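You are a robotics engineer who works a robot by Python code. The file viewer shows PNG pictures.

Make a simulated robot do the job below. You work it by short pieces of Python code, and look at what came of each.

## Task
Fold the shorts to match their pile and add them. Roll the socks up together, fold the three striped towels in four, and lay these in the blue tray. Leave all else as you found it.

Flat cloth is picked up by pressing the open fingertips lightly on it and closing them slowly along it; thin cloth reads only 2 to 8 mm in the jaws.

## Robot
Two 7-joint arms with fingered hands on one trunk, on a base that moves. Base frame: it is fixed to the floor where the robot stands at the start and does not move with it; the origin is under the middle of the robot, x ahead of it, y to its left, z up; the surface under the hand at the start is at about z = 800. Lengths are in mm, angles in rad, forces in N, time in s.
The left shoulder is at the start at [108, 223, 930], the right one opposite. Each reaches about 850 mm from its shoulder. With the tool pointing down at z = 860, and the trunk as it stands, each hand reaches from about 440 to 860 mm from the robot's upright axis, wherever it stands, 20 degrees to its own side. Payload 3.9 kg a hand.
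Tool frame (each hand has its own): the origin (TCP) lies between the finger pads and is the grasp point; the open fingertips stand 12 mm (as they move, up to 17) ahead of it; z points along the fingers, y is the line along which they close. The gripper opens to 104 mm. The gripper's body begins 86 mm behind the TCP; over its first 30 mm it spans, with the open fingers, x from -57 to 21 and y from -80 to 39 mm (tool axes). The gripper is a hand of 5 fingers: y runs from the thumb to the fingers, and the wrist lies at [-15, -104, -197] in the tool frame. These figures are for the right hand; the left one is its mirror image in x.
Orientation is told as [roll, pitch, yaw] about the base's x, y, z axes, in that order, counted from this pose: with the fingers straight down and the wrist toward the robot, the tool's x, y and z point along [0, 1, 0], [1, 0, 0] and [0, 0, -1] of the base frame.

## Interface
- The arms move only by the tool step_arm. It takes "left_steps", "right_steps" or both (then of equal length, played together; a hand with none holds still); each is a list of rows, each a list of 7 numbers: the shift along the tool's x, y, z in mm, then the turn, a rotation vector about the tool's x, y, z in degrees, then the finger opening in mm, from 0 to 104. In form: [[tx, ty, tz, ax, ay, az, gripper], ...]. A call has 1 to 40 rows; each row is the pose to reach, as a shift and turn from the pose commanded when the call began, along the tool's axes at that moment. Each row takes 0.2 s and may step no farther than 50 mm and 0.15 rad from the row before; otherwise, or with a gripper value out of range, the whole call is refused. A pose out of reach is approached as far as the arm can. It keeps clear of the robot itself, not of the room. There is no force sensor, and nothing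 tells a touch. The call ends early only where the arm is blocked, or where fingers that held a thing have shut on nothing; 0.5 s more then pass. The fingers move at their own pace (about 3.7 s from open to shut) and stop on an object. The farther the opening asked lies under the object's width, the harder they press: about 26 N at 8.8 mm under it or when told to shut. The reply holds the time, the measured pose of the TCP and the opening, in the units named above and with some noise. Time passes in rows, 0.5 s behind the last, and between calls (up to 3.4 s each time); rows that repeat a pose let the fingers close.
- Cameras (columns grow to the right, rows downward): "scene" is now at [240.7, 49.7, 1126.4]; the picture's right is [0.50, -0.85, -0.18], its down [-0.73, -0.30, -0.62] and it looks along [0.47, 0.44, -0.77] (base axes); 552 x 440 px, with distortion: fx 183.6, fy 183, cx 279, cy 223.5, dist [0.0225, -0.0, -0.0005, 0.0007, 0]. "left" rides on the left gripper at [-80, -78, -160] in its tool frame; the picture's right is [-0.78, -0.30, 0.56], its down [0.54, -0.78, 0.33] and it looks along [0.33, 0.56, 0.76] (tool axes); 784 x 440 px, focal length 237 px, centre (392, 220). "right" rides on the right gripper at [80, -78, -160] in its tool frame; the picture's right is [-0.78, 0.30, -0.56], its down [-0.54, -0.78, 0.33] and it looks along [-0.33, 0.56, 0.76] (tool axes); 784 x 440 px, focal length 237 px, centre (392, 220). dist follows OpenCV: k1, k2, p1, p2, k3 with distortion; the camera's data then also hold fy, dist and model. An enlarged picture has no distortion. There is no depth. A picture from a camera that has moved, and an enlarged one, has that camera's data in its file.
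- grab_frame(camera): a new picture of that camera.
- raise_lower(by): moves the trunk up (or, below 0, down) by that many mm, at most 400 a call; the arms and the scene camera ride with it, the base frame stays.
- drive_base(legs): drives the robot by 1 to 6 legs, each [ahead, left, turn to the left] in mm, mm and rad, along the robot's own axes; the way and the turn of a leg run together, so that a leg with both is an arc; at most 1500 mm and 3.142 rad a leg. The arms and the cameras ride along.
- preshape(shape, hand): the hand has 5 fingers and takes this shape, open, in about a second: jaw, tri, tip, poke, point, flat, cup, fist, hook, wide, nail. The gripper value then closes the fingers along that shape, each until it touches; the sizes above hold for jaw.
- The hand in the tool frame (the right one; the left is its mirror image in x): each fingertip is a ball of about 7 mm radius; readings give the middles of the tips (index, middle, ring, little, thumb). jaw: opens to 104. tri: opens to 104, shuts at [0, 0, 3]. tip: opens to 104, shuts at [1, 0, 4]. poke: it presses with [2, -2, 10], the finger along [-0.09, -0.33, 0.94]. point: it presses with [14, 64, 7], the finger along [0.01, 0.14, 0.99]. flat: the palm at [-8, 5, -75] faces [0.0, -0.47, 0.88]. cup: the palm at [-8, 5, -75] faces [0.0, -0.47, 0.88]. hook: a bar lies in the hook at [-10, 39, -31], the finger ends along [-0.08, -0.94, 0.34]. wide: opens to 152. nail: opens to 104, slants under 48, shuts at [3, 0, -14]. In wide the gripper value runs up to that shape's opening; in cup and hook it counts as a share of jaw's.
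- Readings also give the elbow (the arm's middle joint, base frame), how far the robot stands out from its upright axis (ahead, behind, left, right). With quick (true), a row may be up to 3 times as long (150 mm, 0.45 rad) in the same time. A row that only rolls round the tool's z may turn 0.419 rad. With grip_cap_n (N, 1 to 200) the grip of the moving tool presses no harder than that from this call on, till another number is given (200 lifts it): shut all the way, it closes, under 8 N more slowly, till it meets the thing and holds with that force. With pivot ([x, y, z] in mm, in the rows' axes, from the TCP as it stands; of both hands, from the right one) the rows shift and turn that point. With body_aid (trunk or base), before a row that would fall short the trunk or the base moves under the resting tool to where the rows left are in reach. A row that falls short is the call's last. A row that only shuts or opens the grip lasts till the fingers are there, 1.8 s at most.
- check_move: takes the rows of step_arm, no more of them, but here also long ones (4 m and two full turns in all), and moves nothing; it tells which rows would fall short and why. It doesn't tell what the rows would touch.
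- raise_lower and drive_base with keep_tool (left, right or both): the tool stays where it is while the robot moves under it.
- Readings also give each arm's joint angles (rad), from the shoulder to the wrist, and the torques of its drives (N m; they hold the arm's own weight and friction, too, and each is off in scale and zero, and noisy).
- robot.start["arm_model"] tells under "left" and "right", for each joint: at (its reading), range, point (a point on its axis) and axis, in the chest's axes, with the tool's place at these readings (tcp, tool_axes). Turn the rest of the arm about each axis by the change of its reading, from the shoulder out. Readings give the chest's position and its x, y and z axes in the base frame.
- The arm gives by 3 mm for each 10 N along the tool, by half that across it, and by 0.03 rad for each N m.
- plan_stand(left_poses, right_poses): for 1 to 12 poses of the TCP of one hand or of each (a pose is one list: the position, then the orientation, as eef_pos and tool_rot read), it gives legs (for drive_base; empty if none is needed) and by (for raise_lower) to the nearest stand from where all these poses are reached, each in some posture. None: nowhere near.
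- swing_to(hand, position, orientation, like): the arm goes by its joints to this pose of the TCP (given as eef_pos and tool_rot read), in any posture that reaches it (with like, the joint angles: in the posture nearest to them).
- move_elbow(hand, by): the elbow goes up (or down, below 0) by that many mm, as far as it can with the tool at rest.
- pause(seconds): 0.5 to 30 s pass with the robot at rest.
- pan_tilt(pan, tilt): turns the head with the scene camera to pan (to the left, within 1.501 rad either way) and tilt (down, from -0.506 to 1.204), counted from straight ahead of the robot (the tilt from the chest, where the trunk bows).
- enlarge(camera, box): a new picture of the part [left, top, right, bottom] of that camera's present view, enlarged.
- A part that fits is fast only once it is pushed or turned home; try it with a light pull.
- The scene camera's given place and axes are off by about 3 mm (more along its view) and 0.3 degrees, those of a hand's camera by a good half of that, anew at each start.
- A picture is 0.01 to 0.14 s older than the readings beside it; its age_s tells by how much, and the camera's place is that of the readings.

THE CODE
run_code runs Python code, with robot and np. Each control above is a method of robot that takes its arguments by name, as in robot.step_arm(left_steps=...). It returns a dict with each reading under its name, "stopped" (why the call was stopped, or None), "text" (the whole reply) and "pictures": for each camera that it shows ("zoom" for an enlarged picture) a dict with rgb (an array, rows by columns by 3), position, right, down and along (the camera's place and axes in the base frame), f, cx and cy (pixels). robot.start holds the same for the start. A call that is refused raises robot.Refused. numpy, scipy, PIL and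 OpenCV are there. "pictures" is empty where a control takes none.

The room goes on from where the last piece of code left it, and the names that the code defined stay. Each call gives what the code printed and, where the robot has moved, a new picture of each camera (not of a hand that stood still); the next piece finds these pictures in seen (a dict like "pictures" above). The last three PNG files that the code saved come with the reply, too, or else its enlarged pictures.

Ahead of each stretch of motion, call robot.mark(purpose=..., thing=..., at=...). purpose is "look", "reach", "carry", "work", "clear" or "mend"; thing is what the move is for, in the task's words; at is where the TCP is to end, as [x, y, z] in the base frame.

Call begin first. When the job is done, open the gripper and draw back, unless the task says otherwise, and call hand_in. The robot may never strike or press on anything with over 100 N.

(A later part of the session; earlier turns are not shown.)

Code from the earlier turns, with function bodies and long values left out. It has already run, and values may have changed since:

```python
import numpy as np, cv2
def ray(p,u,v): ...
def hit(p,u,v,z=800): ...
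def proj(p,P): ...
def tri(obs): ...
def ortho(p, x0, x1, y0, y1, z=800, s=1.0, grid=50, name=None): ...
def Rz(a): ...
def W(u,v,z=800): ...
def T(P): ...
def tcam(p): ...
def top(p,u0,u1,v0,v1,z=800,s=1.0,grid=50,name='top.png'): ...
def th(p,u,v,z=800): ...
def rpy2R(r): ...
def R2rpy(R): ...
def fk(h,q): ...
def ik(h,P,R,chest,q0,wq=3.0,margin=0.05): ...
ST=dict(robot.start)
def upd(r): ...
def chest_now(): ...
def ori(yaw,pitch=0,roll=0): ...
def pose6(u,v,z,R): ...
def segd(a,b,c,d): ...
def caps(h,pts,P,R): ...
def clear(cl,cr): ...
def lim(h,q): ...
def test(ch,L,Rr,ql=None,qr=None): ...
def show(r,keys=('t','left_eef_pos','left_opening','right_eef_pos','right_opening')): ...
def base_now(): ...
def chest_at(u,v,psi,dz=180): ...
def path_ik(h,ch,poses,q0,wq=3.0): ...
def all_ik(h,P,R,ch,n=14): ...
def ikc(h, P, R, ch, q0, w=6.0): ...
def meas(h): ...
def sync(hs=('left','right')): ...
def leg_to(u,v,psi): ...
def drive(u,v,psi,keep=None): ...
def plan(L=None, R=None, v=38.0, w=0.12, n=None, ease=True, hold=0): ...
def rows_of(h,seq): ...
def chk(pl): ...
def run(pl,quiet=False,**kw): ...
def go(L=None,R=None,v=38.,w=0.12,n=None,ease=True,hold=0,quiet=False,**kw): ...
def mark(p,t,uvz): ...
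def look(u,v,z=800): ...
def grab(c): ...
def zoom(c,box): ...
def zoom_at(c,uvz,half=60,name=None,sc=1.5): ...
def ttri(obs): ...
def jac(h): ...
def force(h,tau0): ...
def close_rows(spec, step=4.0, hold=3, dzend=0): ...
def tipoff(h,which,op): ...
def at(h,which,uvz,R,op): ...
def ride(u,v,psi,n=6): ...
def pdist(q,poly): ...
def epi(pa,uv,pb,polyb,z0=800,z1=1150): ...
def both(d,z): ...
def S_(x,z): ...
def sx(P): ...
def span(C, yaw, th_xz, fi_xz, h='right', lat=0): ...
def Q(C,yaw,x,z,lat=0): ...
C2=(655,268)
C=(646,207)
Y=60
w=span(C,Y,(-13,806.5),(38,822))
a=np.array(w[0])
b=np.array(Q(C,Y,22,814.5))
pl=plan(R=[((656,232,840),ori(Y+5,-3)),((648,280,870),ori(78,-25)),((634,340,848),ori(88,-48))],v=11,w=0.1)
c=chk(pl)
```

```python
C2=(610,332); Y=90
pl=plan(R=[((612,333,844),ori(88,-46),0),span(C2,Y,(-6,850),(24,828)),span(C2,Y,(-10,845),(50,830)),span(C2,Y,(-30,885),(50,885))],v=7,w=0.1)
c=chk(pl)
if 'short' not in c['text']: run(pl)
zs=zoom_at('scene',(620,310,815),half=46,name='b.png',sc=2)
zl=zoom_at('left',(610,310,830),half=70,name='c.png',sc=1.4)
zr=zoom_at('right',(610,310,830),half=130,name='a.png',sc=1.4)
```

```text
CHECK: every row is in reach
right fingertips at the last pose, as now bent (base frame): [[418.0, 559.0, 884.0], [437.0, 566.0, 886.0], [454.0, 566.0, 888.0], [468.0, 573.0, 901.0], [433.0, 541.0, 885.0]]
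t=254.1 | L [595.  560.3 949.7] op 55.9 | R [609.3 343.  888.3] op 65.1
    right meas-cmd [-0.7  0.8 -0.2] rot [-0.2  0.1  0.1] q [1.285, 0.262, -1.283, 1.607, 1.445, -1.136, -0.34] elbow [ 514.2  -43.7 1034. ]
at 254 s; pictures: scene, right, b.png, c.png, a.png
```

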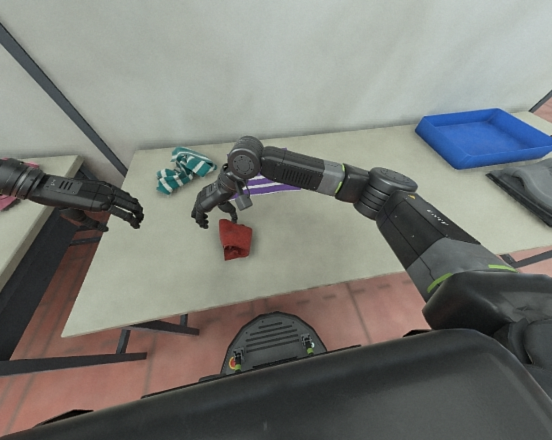

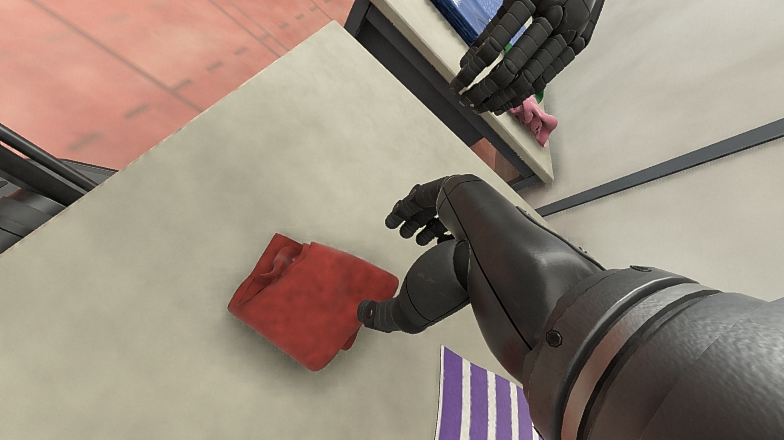

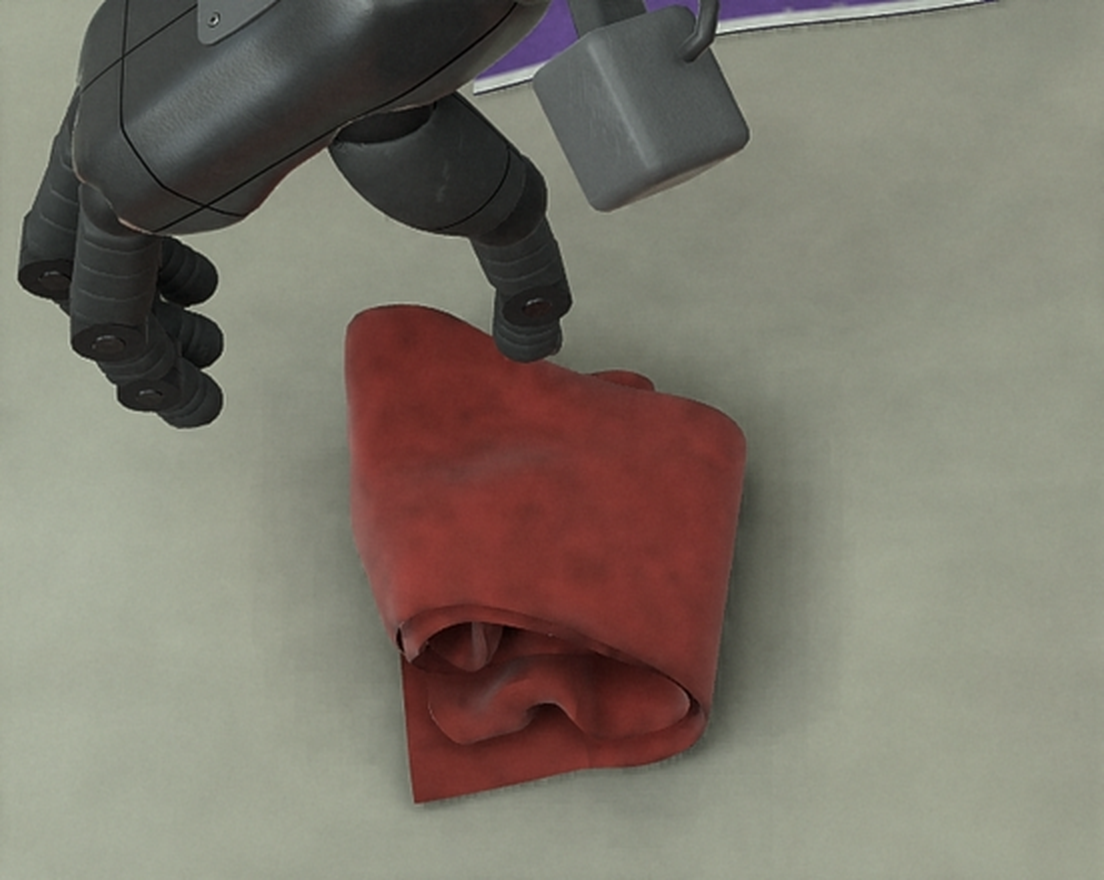

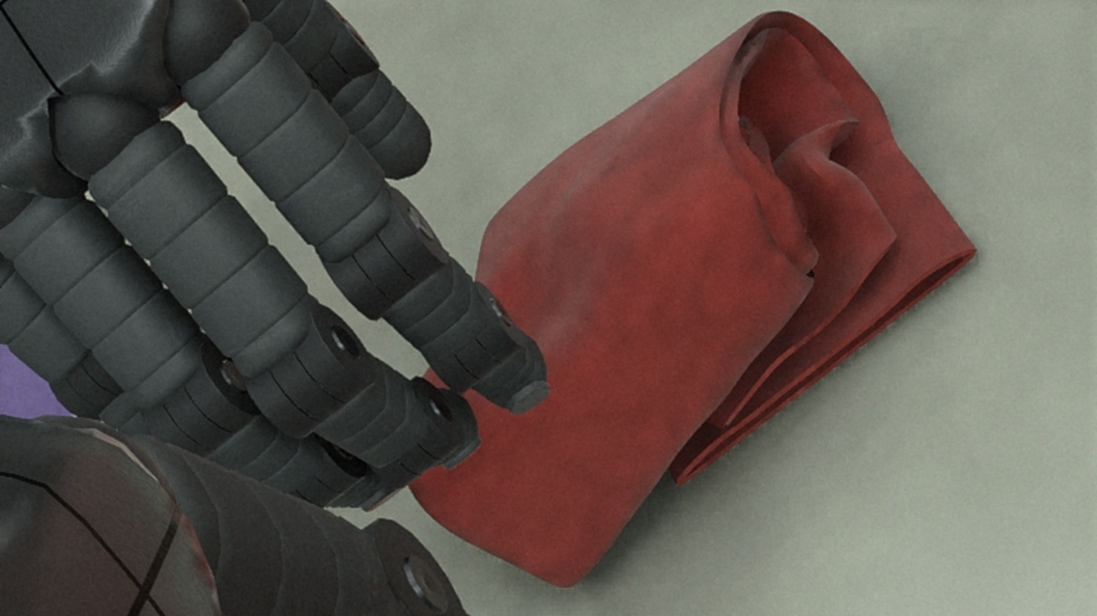

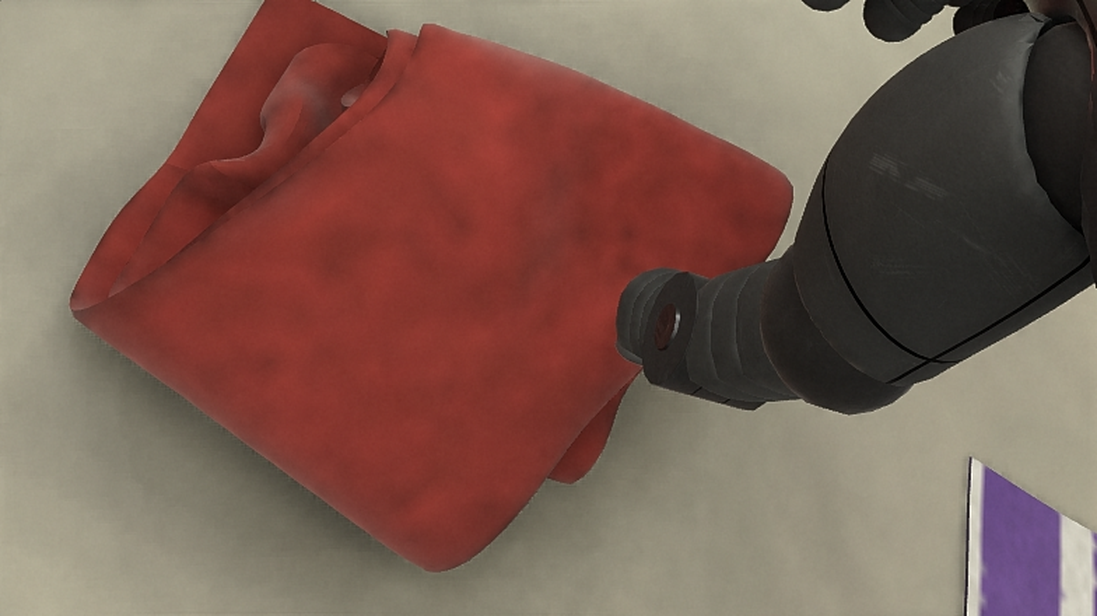

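```python
for nm,a,b in[('rear near',(72,305),(707,722)),('front near',(428,24),(400,628)),('front far',(790,195),(365,312)),('rear far',(440,570),(742,430))]:
    P,er=ttri([(zr,a[0]/1.4,a[1]/1.4),(zs,b[0]/2,b[1]/2)]); print(nm,P,er)
zt1=zoom_at('scene',(950,530,820),half=46,name='a.png',sc=2)
top(zt1,780,1150,350,720,z=815,s=2.6,name='b.png');
```

```text
rear near [528.6 276.4 817.3] [1.2 1.2]
front near [554.6 346.3 844.8] [0.4 0.4]
front far [645.7 350.8 854.1] [0.8 0.8]
rear far [613.4 258.4 819.7] [1.3 1.3]
at 254 s; pictures: a.png, b.png
```

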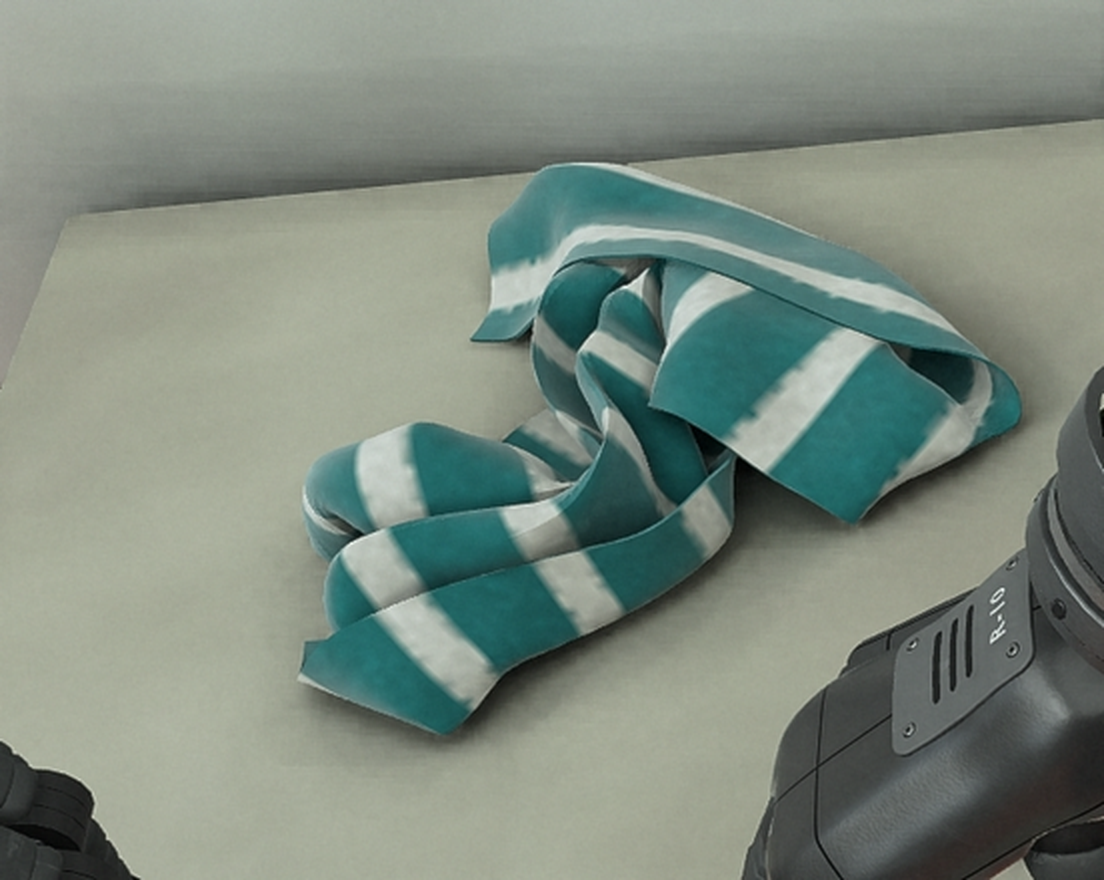

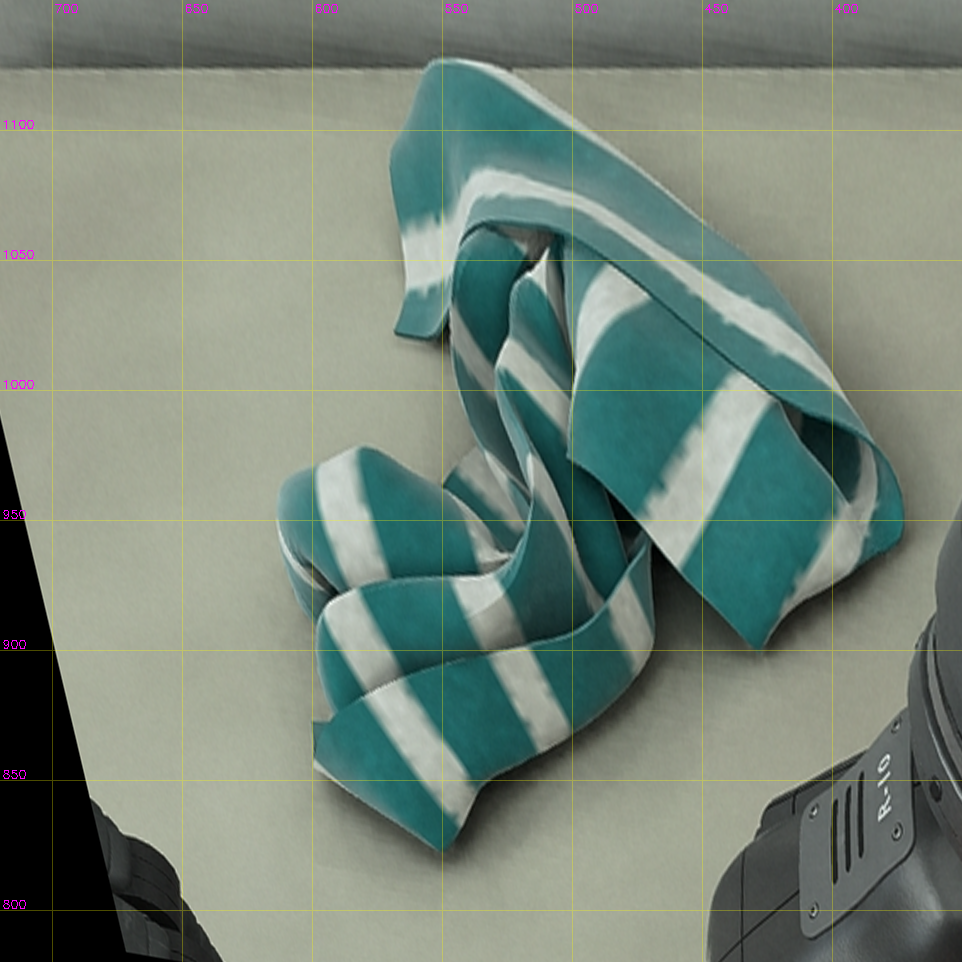

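```python
C=(579,305); Y=-95
mark('reach','socks',(579,305,820))
w=span(C,Y,(-59,825),(59,812),h='left')
pl=plan(L=[((588,470,925),ori(-92,-2),85),((580,325,895),w[1],104)],R=[((610,220,930),ori(65),55),((620,40,960),ori(25),50)],v=28,w=0.12)
c=chk(pl)
if 'short' not in c['text']:
    run(pl)
    go(L=[((579,306,865),),w],v=14,hold=1)
    zs=zoom_at('scene',(590,310,825),half=46,name='b.png',sc=2)
```

```text
CHECK: every row is in reach
left fingertips at the last pose, as now bent (base frame): [[413.0, 491.0, 887.0], [429.0, 496.0, 887.0], [446.0, 499.0, 891.0], [460.0, 501.0, 903.0], [397.0, 559.0, 895.0]]
right fingertips at the last pose, as now bent (base frame): [[577.0, 311.0, 956.0], [591.0, 300.0, 956.0], [603.0, 289.0, 960.0], [616.0, 280.0, 972.0], [529.0, 248.0, 957.0]]
t=258.0 | L [579.6 325.9 894.3] op 104.0 | R [620.1  40.2 960. ] op 50.4
    left meas-cmd [-0.4  0.9 -0.7] rot [ 0.2  0.2 -0.1] q [1.316, 0.731, -1.281, 1.922, 1.641, -1.243, -0.539] elbow [ 459.   673.8 1062. ]
    right meas-cmd [0.1 0.2 0. ] rot [ 0.2  0.2 -0. ] q [1.285, 1.108, -1.082, 2.197, 1.176, -1.262, 0.623] elbow [ 365.  -261.9 1091. ]
t=260.0 | L [578.7 305.  821.4] op 104.0 | R [620.2  40.2 959.9] op 50.4
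    left meas-cmd [-0.2  0.5 -0.5] rot [ 0.2  0.2 -0.1] q [1.19, 0.665, -1.351, 1.855, 1.503, -1.136, -0.569] elbow [ 458.9  655.4 1026. ]
at 261 s; pictures: scene, right, left, b.png
```

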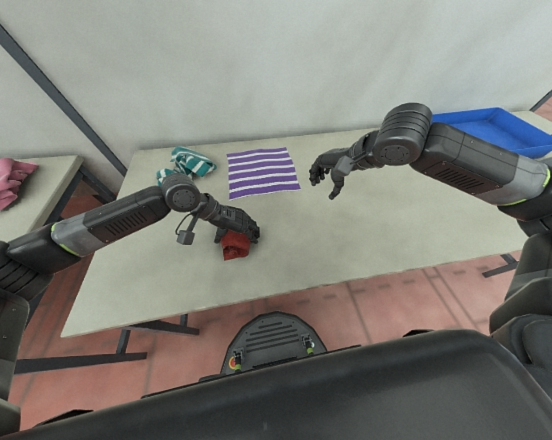

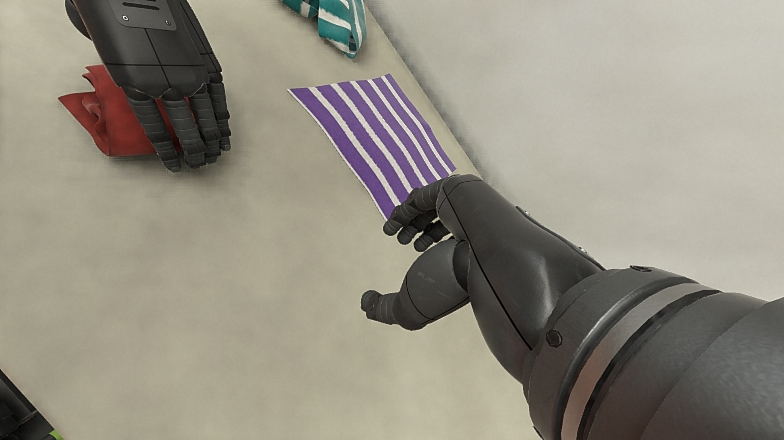

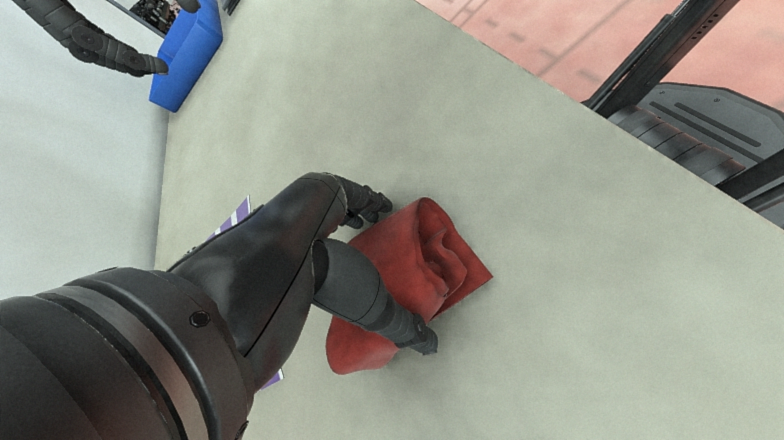

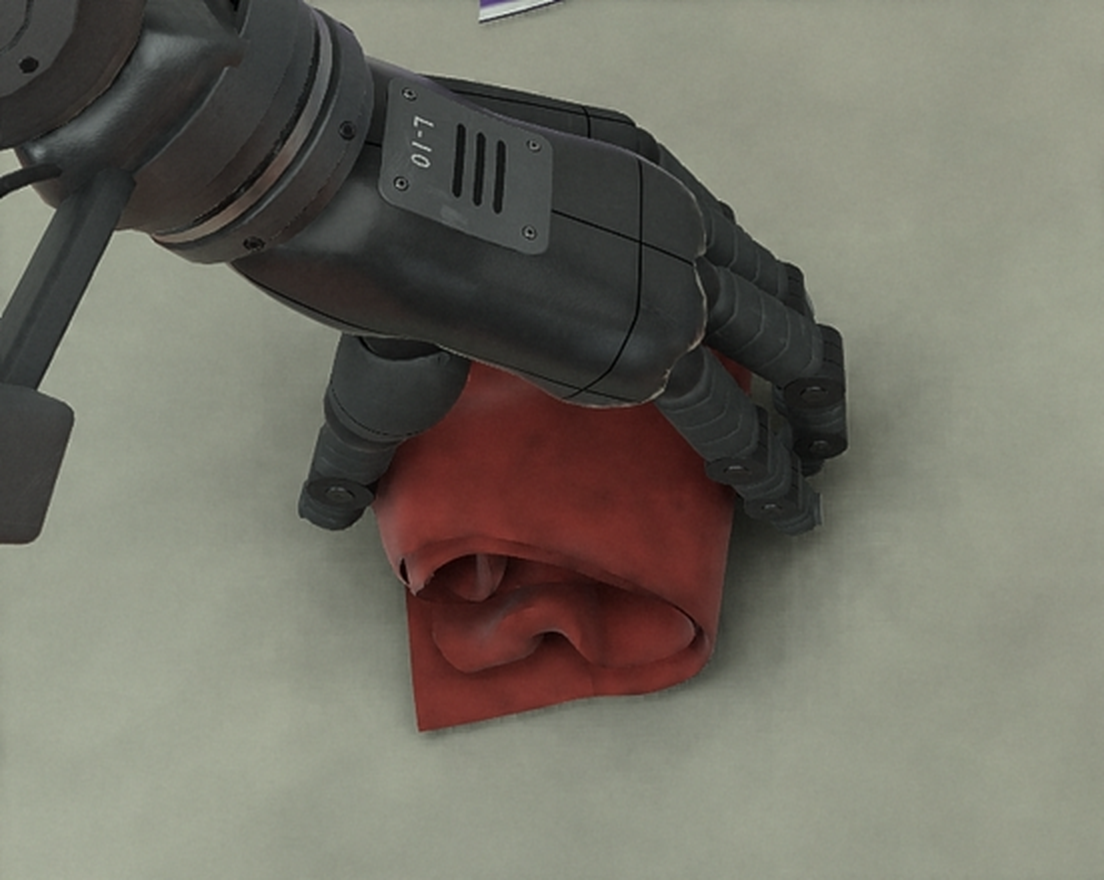

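```python
go(L=[((579,305,820),ori(Y,-7),28)],n=16,ease=False,hold=2)
zs=zoom_at('scene',(590,310,825),half=46,name='b.png',sc=2)
zl=zoom_at('left',(580,305,830),half=120,name='c.png',sc=1.4)
print(ST['left_fingertips'])
```

```text
t=264.6 | L [578.9 306.  820.4] op 23.3 | R [620.1  40.1 960. ] op 50.4
    left meas-cmd [-0.1  1.   0.4] rot [-0.1  0.1 -0.1] q [1.197, 0.66, -1.356, 1.854, 1.492, -1.147, -0.559] elbow [ 460.7  654.6 1027. ]
[[-6.2, 16.2, 4.6], [10.9, 16.7, 2.5], [27.9, 13.4, 0.6], [42.2, 15.0, -12.0], [0.5, -18.3, 2.7]]
at 265 s; pictures: scene, left, b.png, c.png
```

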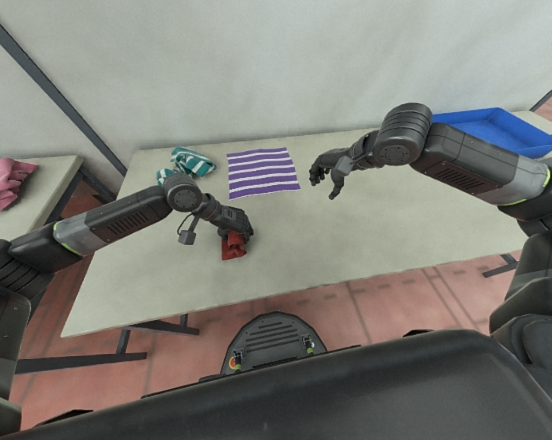

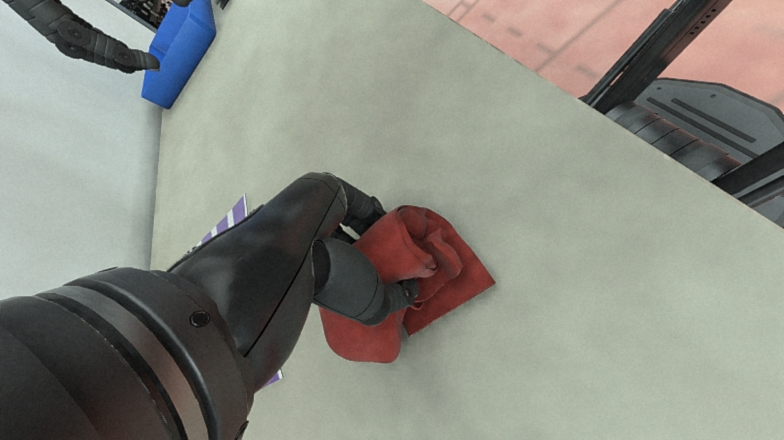

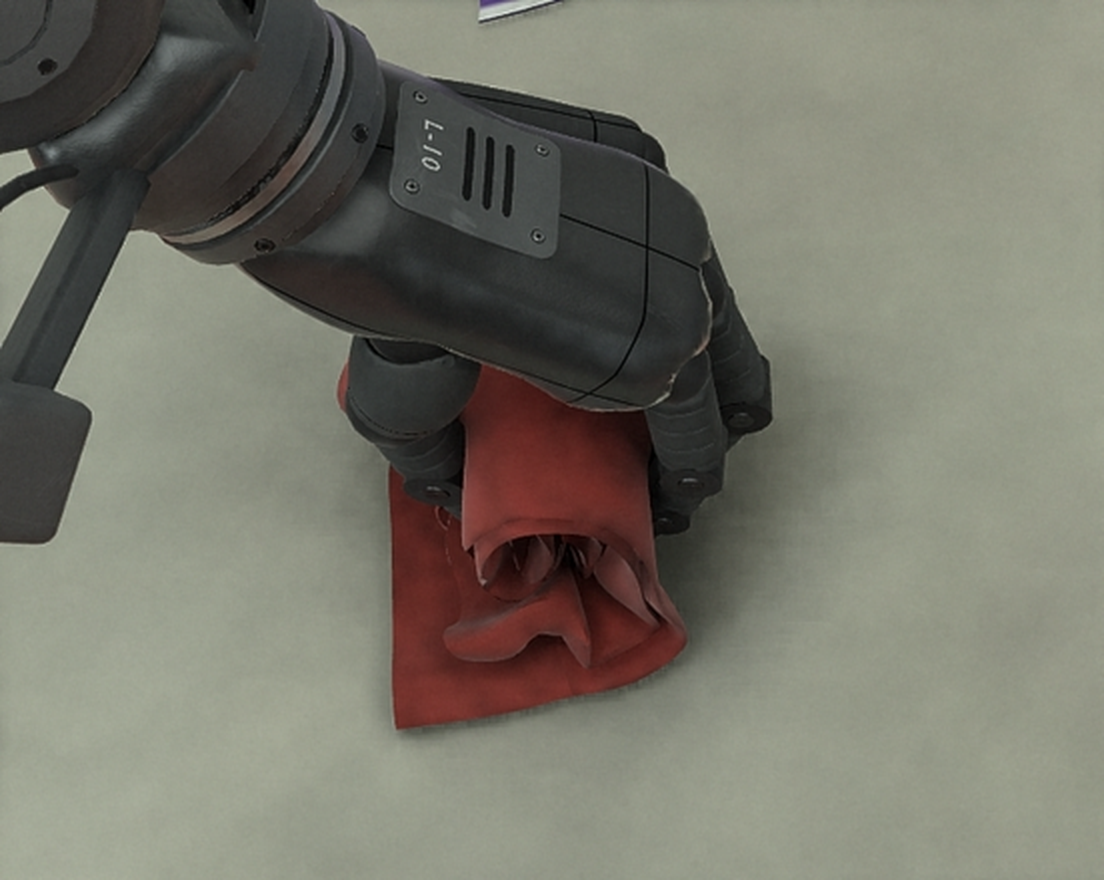

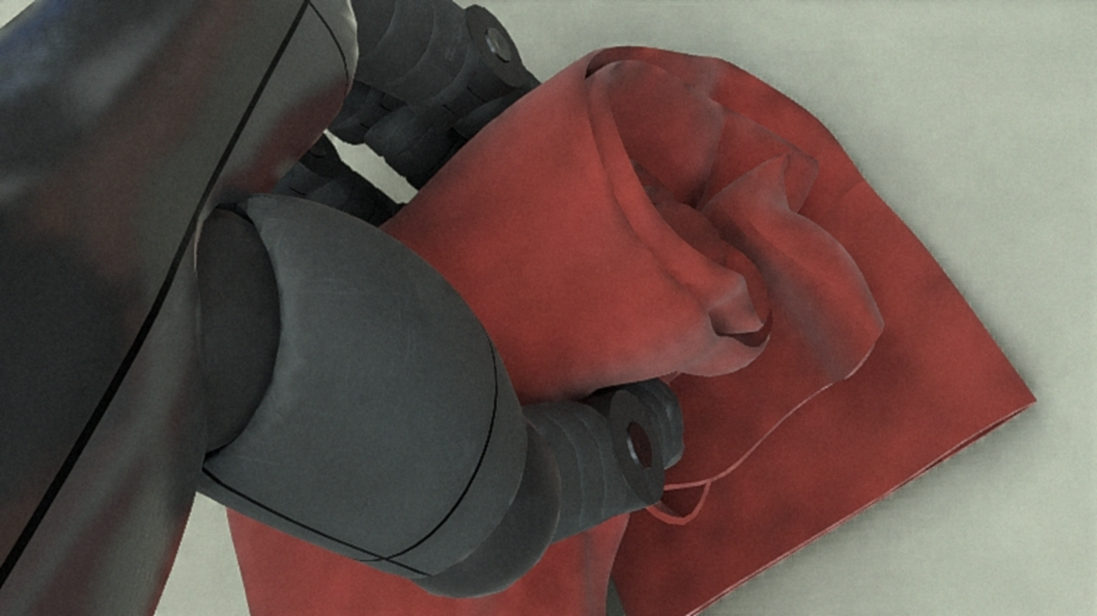

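```python
mark('carry','socks',(960,-710,850))
go(L=[((579,305,821),ori(Y,-5),0)],n=4,ease=False,hold=2)
pl=plan(L=[((582,308,890),ori(Y+5,0)),((760,400,985),ori(-20,15))],v=26,w=0.12)
c=chk(pl)
if 'short' not in c['text']: run(pl)
zs=zoom_at('scene',(760,400,960),half=60,name='b.png',sc=2)
zr=zoom_at('right',(760,400,960),half=90,name='a.png',sc=1.4)
```

```text
t=266.8 | L [578.3 305.3 821.4] op 9.4 | R [620.   40.1 960. ] op 50.4
    left meas-cmd [-0.7  0.3  0.4] rot [-0.  -0.  -0.3] q [1.182, 0.674, -1.342, 1.855, 1.513, -1.126, -0.588] elbow [ 456.9  658.4 1024. ]
CHECK: every row is in reach
left fingertips at the last pose, as now bent (base frame): [[558.0, 657.0, 983.0], [556.0, 676.0, 984.0], [553.0, 691.0, 986.0], [547.0, 707.0, 999.0], [530.0, 662.0, 978.0]]
t=271.2 | L [759.7 401.  985.4] op 5.0 | R [620.   40.6 960.1] op 50.4
    left meas-cmd [-0.3  1.   0.4] rot [ 0.2 -0.  -0.2] q [1.319, 0.827, -1.115, 1.866, 0.88, -1.096, 0.679] elbow [ 439.9  698.1 1073. ]
at 273 s; pictures: scene, left, b.png, a.png
```

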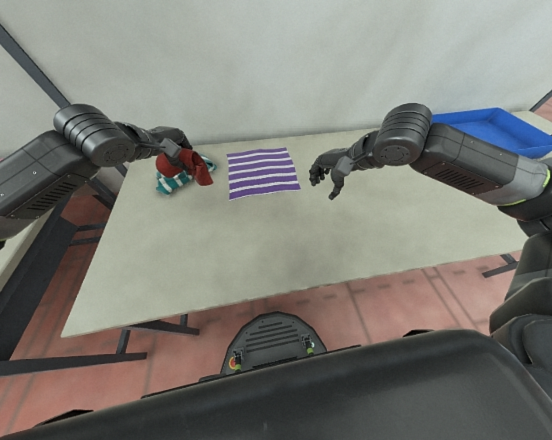

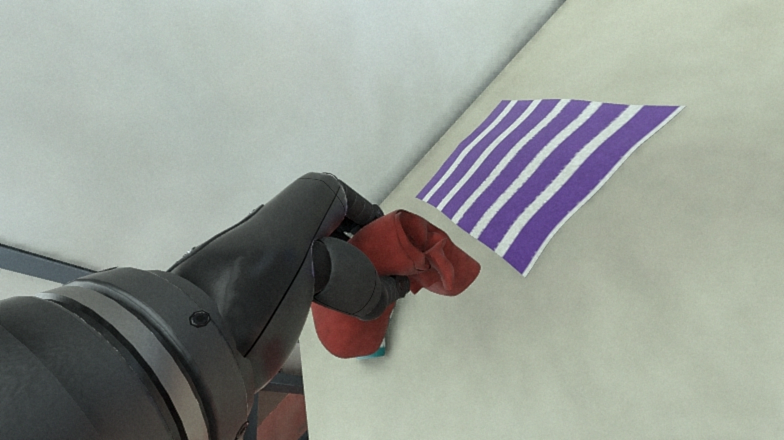

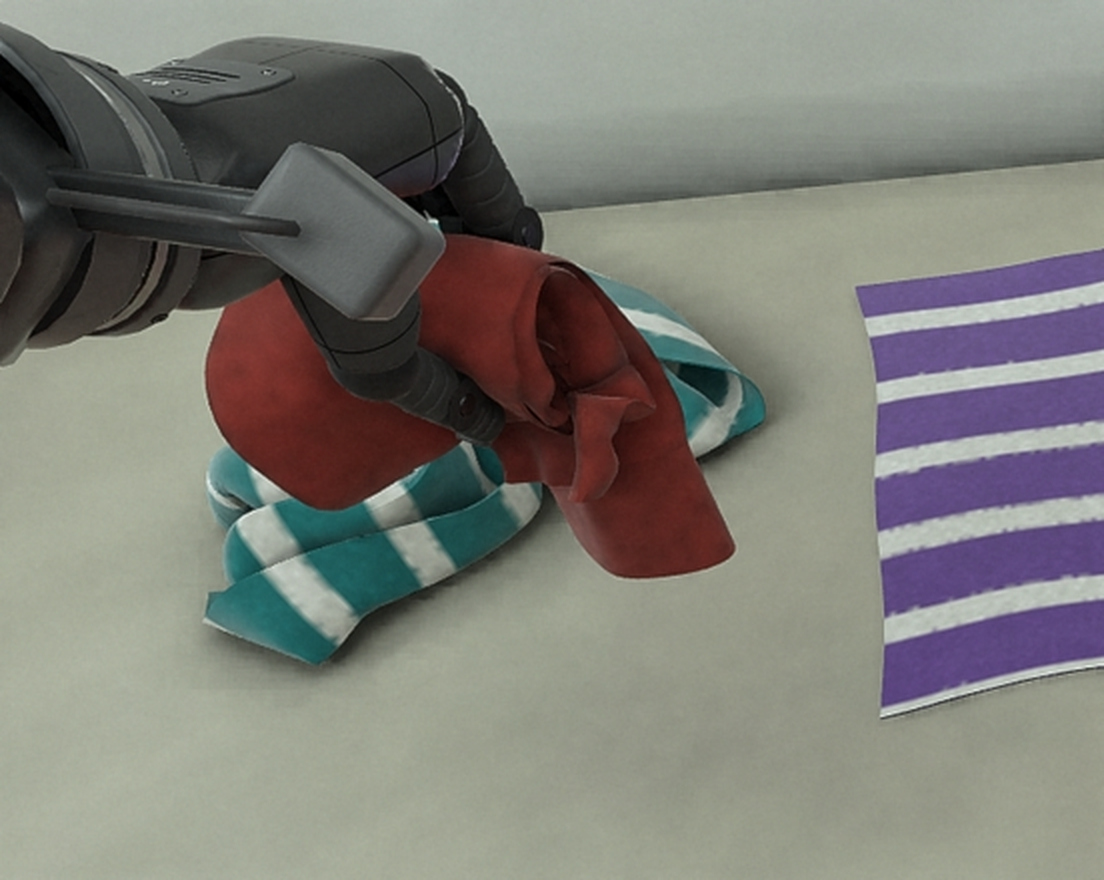

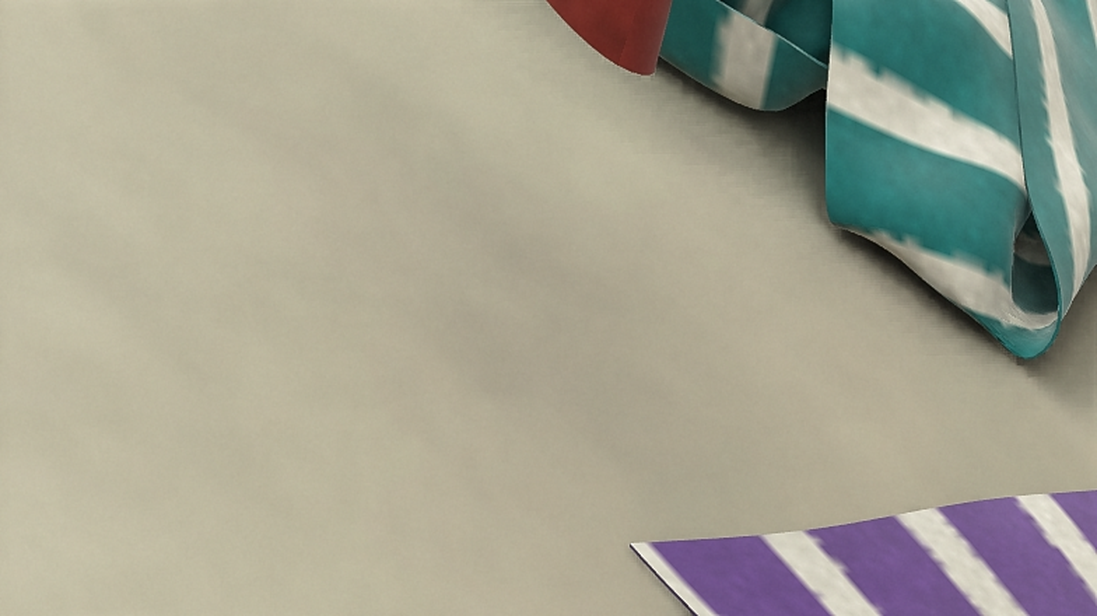

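```python
t0=ST['t']
drive(212,-865,0); print('took',ST['t']-t0)
look(900,-900); sync()
Pq=dict(scene=grab('scene'),left=grab('left'),right=grab('right'))
top(Pq['scene'],400,1200,-1380,-560,z=865,s=1.2,name='a.png');
```

```text
t=278.6 | L [ 789.4 -704.7  985.2] op 5.0 | R [  655.3 -1066.9   959.9] op 50.4
base [ 217.8 -866.8    1. ]
took 7.400000000000034
at 280 s; pictures: scene, right, left, a.png
```

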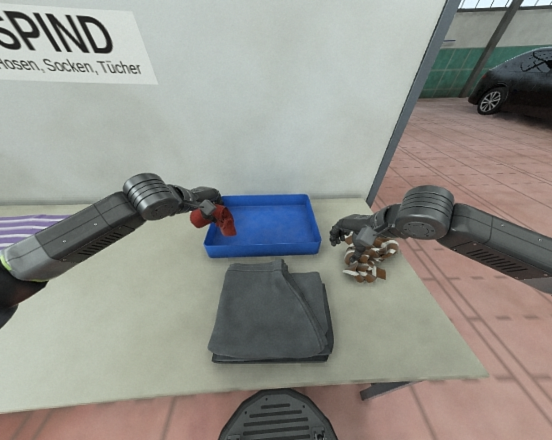

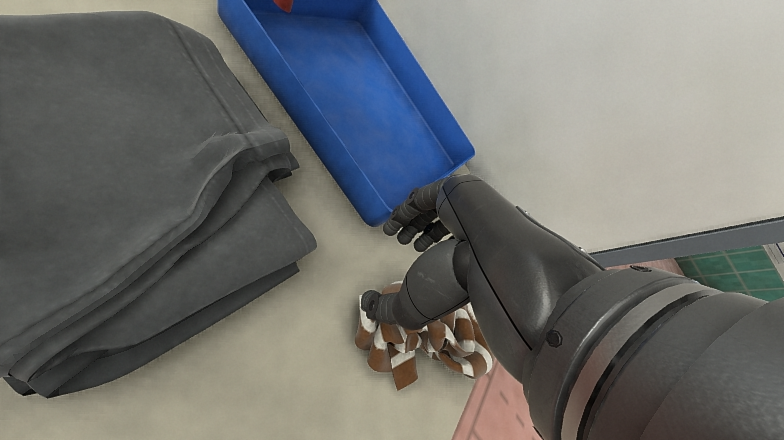

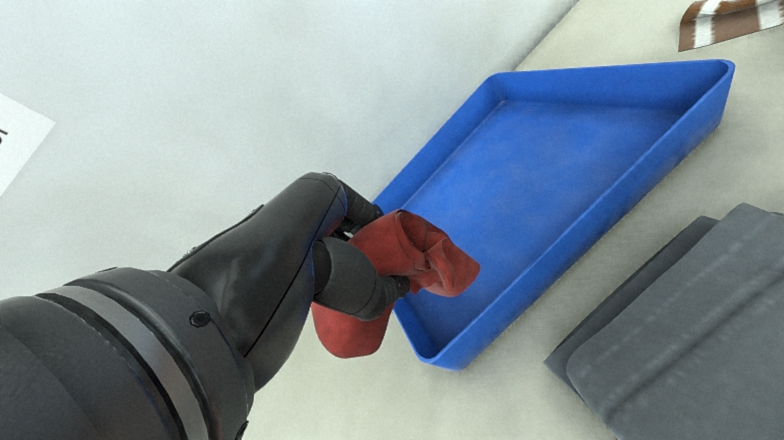

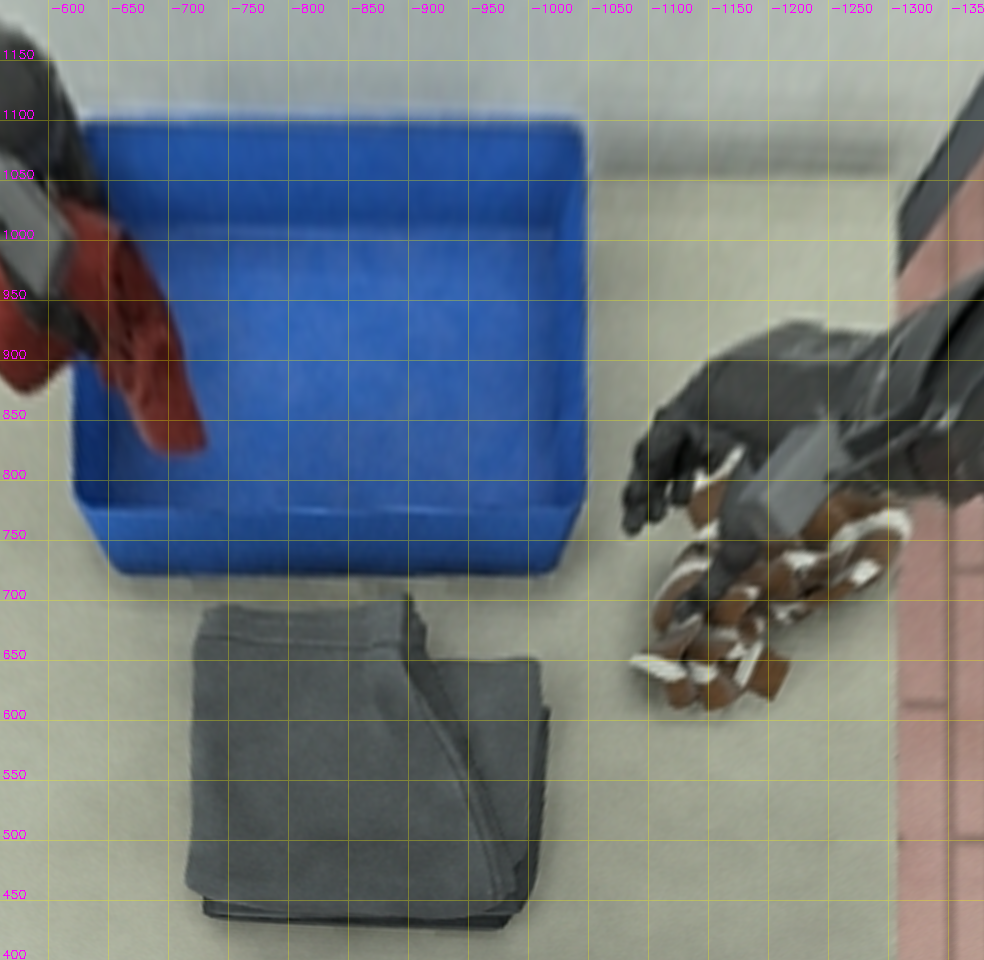

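```python
mark('carry','socks',(1020,-712,834))
pl=plan(L=[((915,-712,935),ori(-10,20)),((950,-712,872),ori(-8,22)),((990,-712,848),ori(-6,25)),((1020,-712,834),ori(-5,27))],v=18,w=0.1)
c=chk(pl)
if 'short' not in c['text']: run(pl)
zl=zoom_at('left',(1000,-720,825),half=150,name='c.png',sc=1.4)
zs=zoom_at('scene',(980,-720,830),half=46,name='b.png',sc=2)
```

```text
CHECK: every row is in reach
left fingertips at the last pose, as now bent (base frame): [[1228.0, -265.0, 835.0], [1225.0, -248.0, 835.0], [1217.0, -234.0, 838.0], [1203.0, -221.0, 848.0], [1203.0, -261.0, 826.0]]
t=284.8 | L [1020.  -712.7  834.2] op 4.8 | R [  655.5 -1065.6   960. ] op 50.4
    left meas-cmd [ 0.  -0.7  0.2] rot [ 0.   0.2 -0. ] q [1.264, 0.127, -1.155, 0.459, 0.517, -0.335, 0.628] elbow [ 548.7 -614.7 1028. ]
at 285 s; pictures: scene, left, c.png, b.png
```

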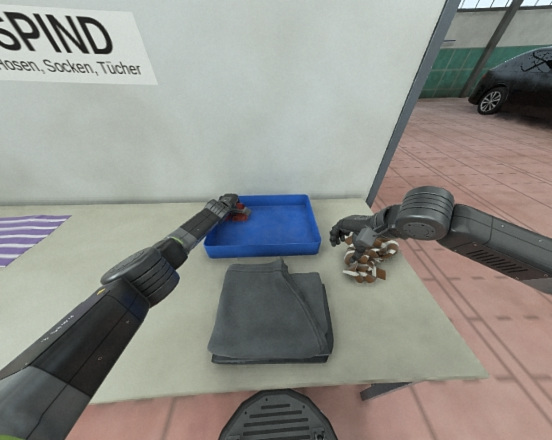

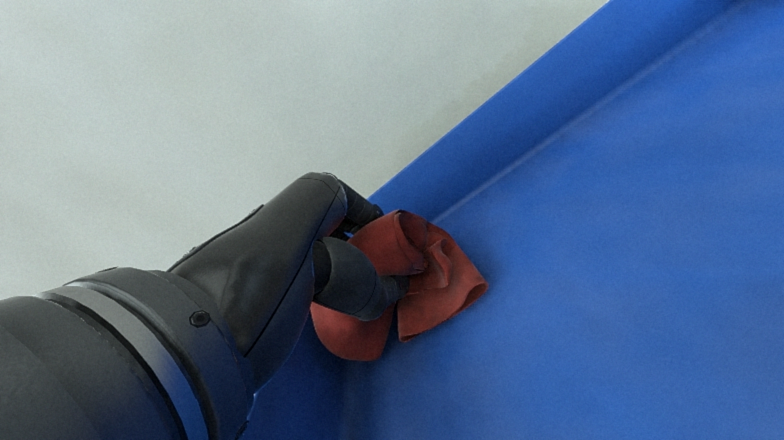

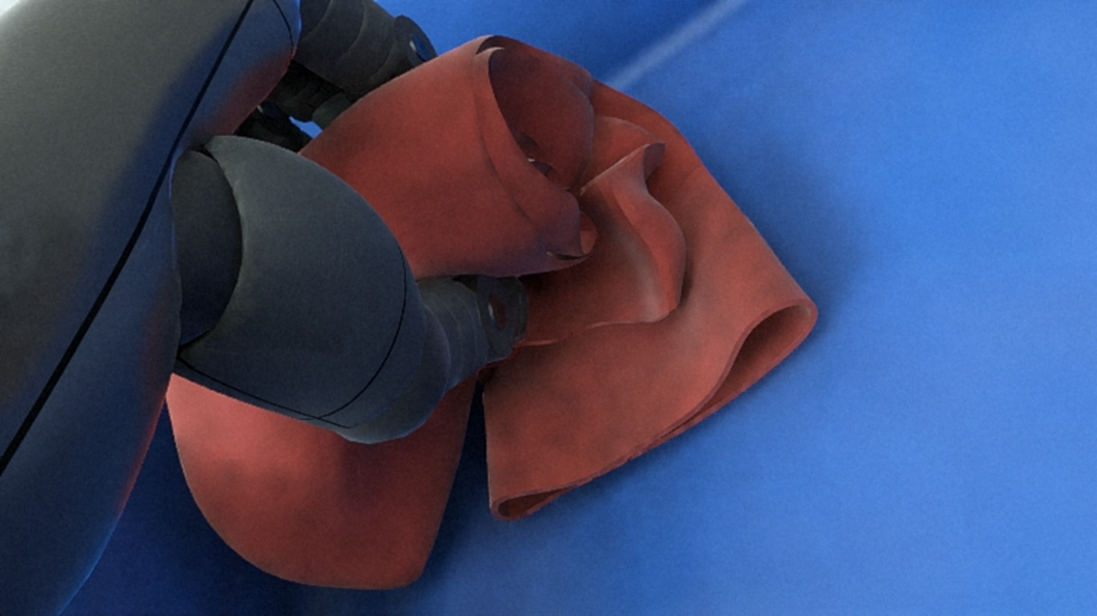

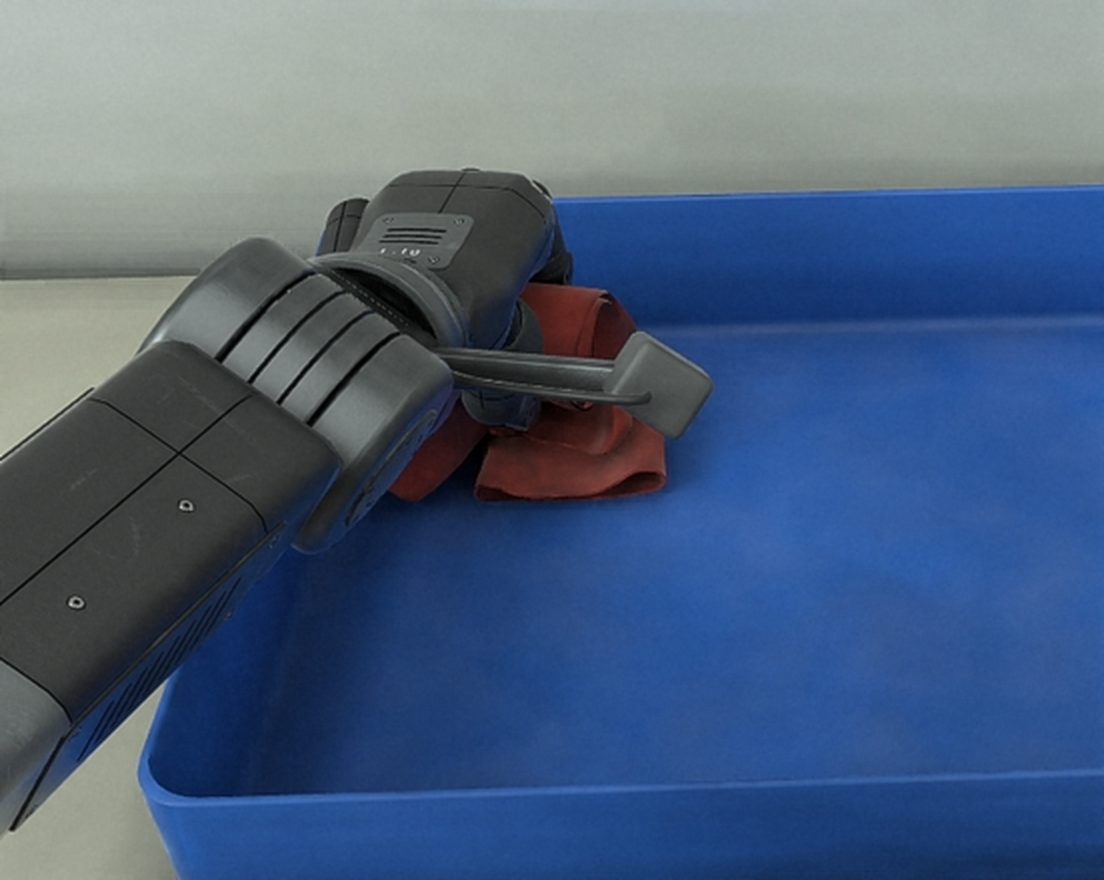

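```python
C=(1020,-712); Y=-5
mark('clear','socks',(850,-700,960))
ws=[span(C,Y,(-30,825),(8,838),h='left'),span(C,Y,(-95,826),(10,842),h='left'),span(C,Y,(-100,880),(12,900),h='left')]
pl=plan(L=ws,v=5.5,w=0.1)
pl['left']=pl['left']
c=chk(pl)
if 'short' not in c['text']:
    run(plan(L=ws[:2],v=3.5,w=0.1,hold=1))
    go(L=[ws[2],((860,-690,960),ori(-15,5),60)],v=22)
zl=zoom_at('left',(990,-715,825),half=100,name='c.png',sc=1.4)
zs=zoom_at('scene',(980,-720,830),half=46,name='b.png',sc=2)
```

```text
CHECK: every row is in reach
left fingertips at the last pose, as now bent (base frame): [[1185.0, -278.0, 892.0], [1182.0, -261.0, 891.0], [1175.0, -247.0, 895.0], [1164.0, -234.0, 907.0], [1159.0, -275.0, 889.0]]
t=288.6 | L [ 978.  -709.   838.1] op 91.6 | R [  655.6 -1065.8   959.9] op 50.4
    left meas-cmd [ 0.6 -0.7  0.7] rot [ 0.2 -0.2  0. ] q [1.316, 0.187, -1.138, 0.6, 0.806, -0.731, 0.396] elbow [ 552.3 -595.6 1045. ]
t=291.7 | L [ 860.  -690.6  960.2] op 59.0 | R [  655.9 -1065.4   959.9] op 50.4
    left meas-cmd [-0.  -0.6  0.2] rot [-0.   0.   0.1] q [1.388, 0.616, -1.129, 1.428, 0.988, -1.164, 0.487] elbow [ 511.  -464.3 1078. ]
at 292 s; pictures: scene, left, c.png, b.png
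```

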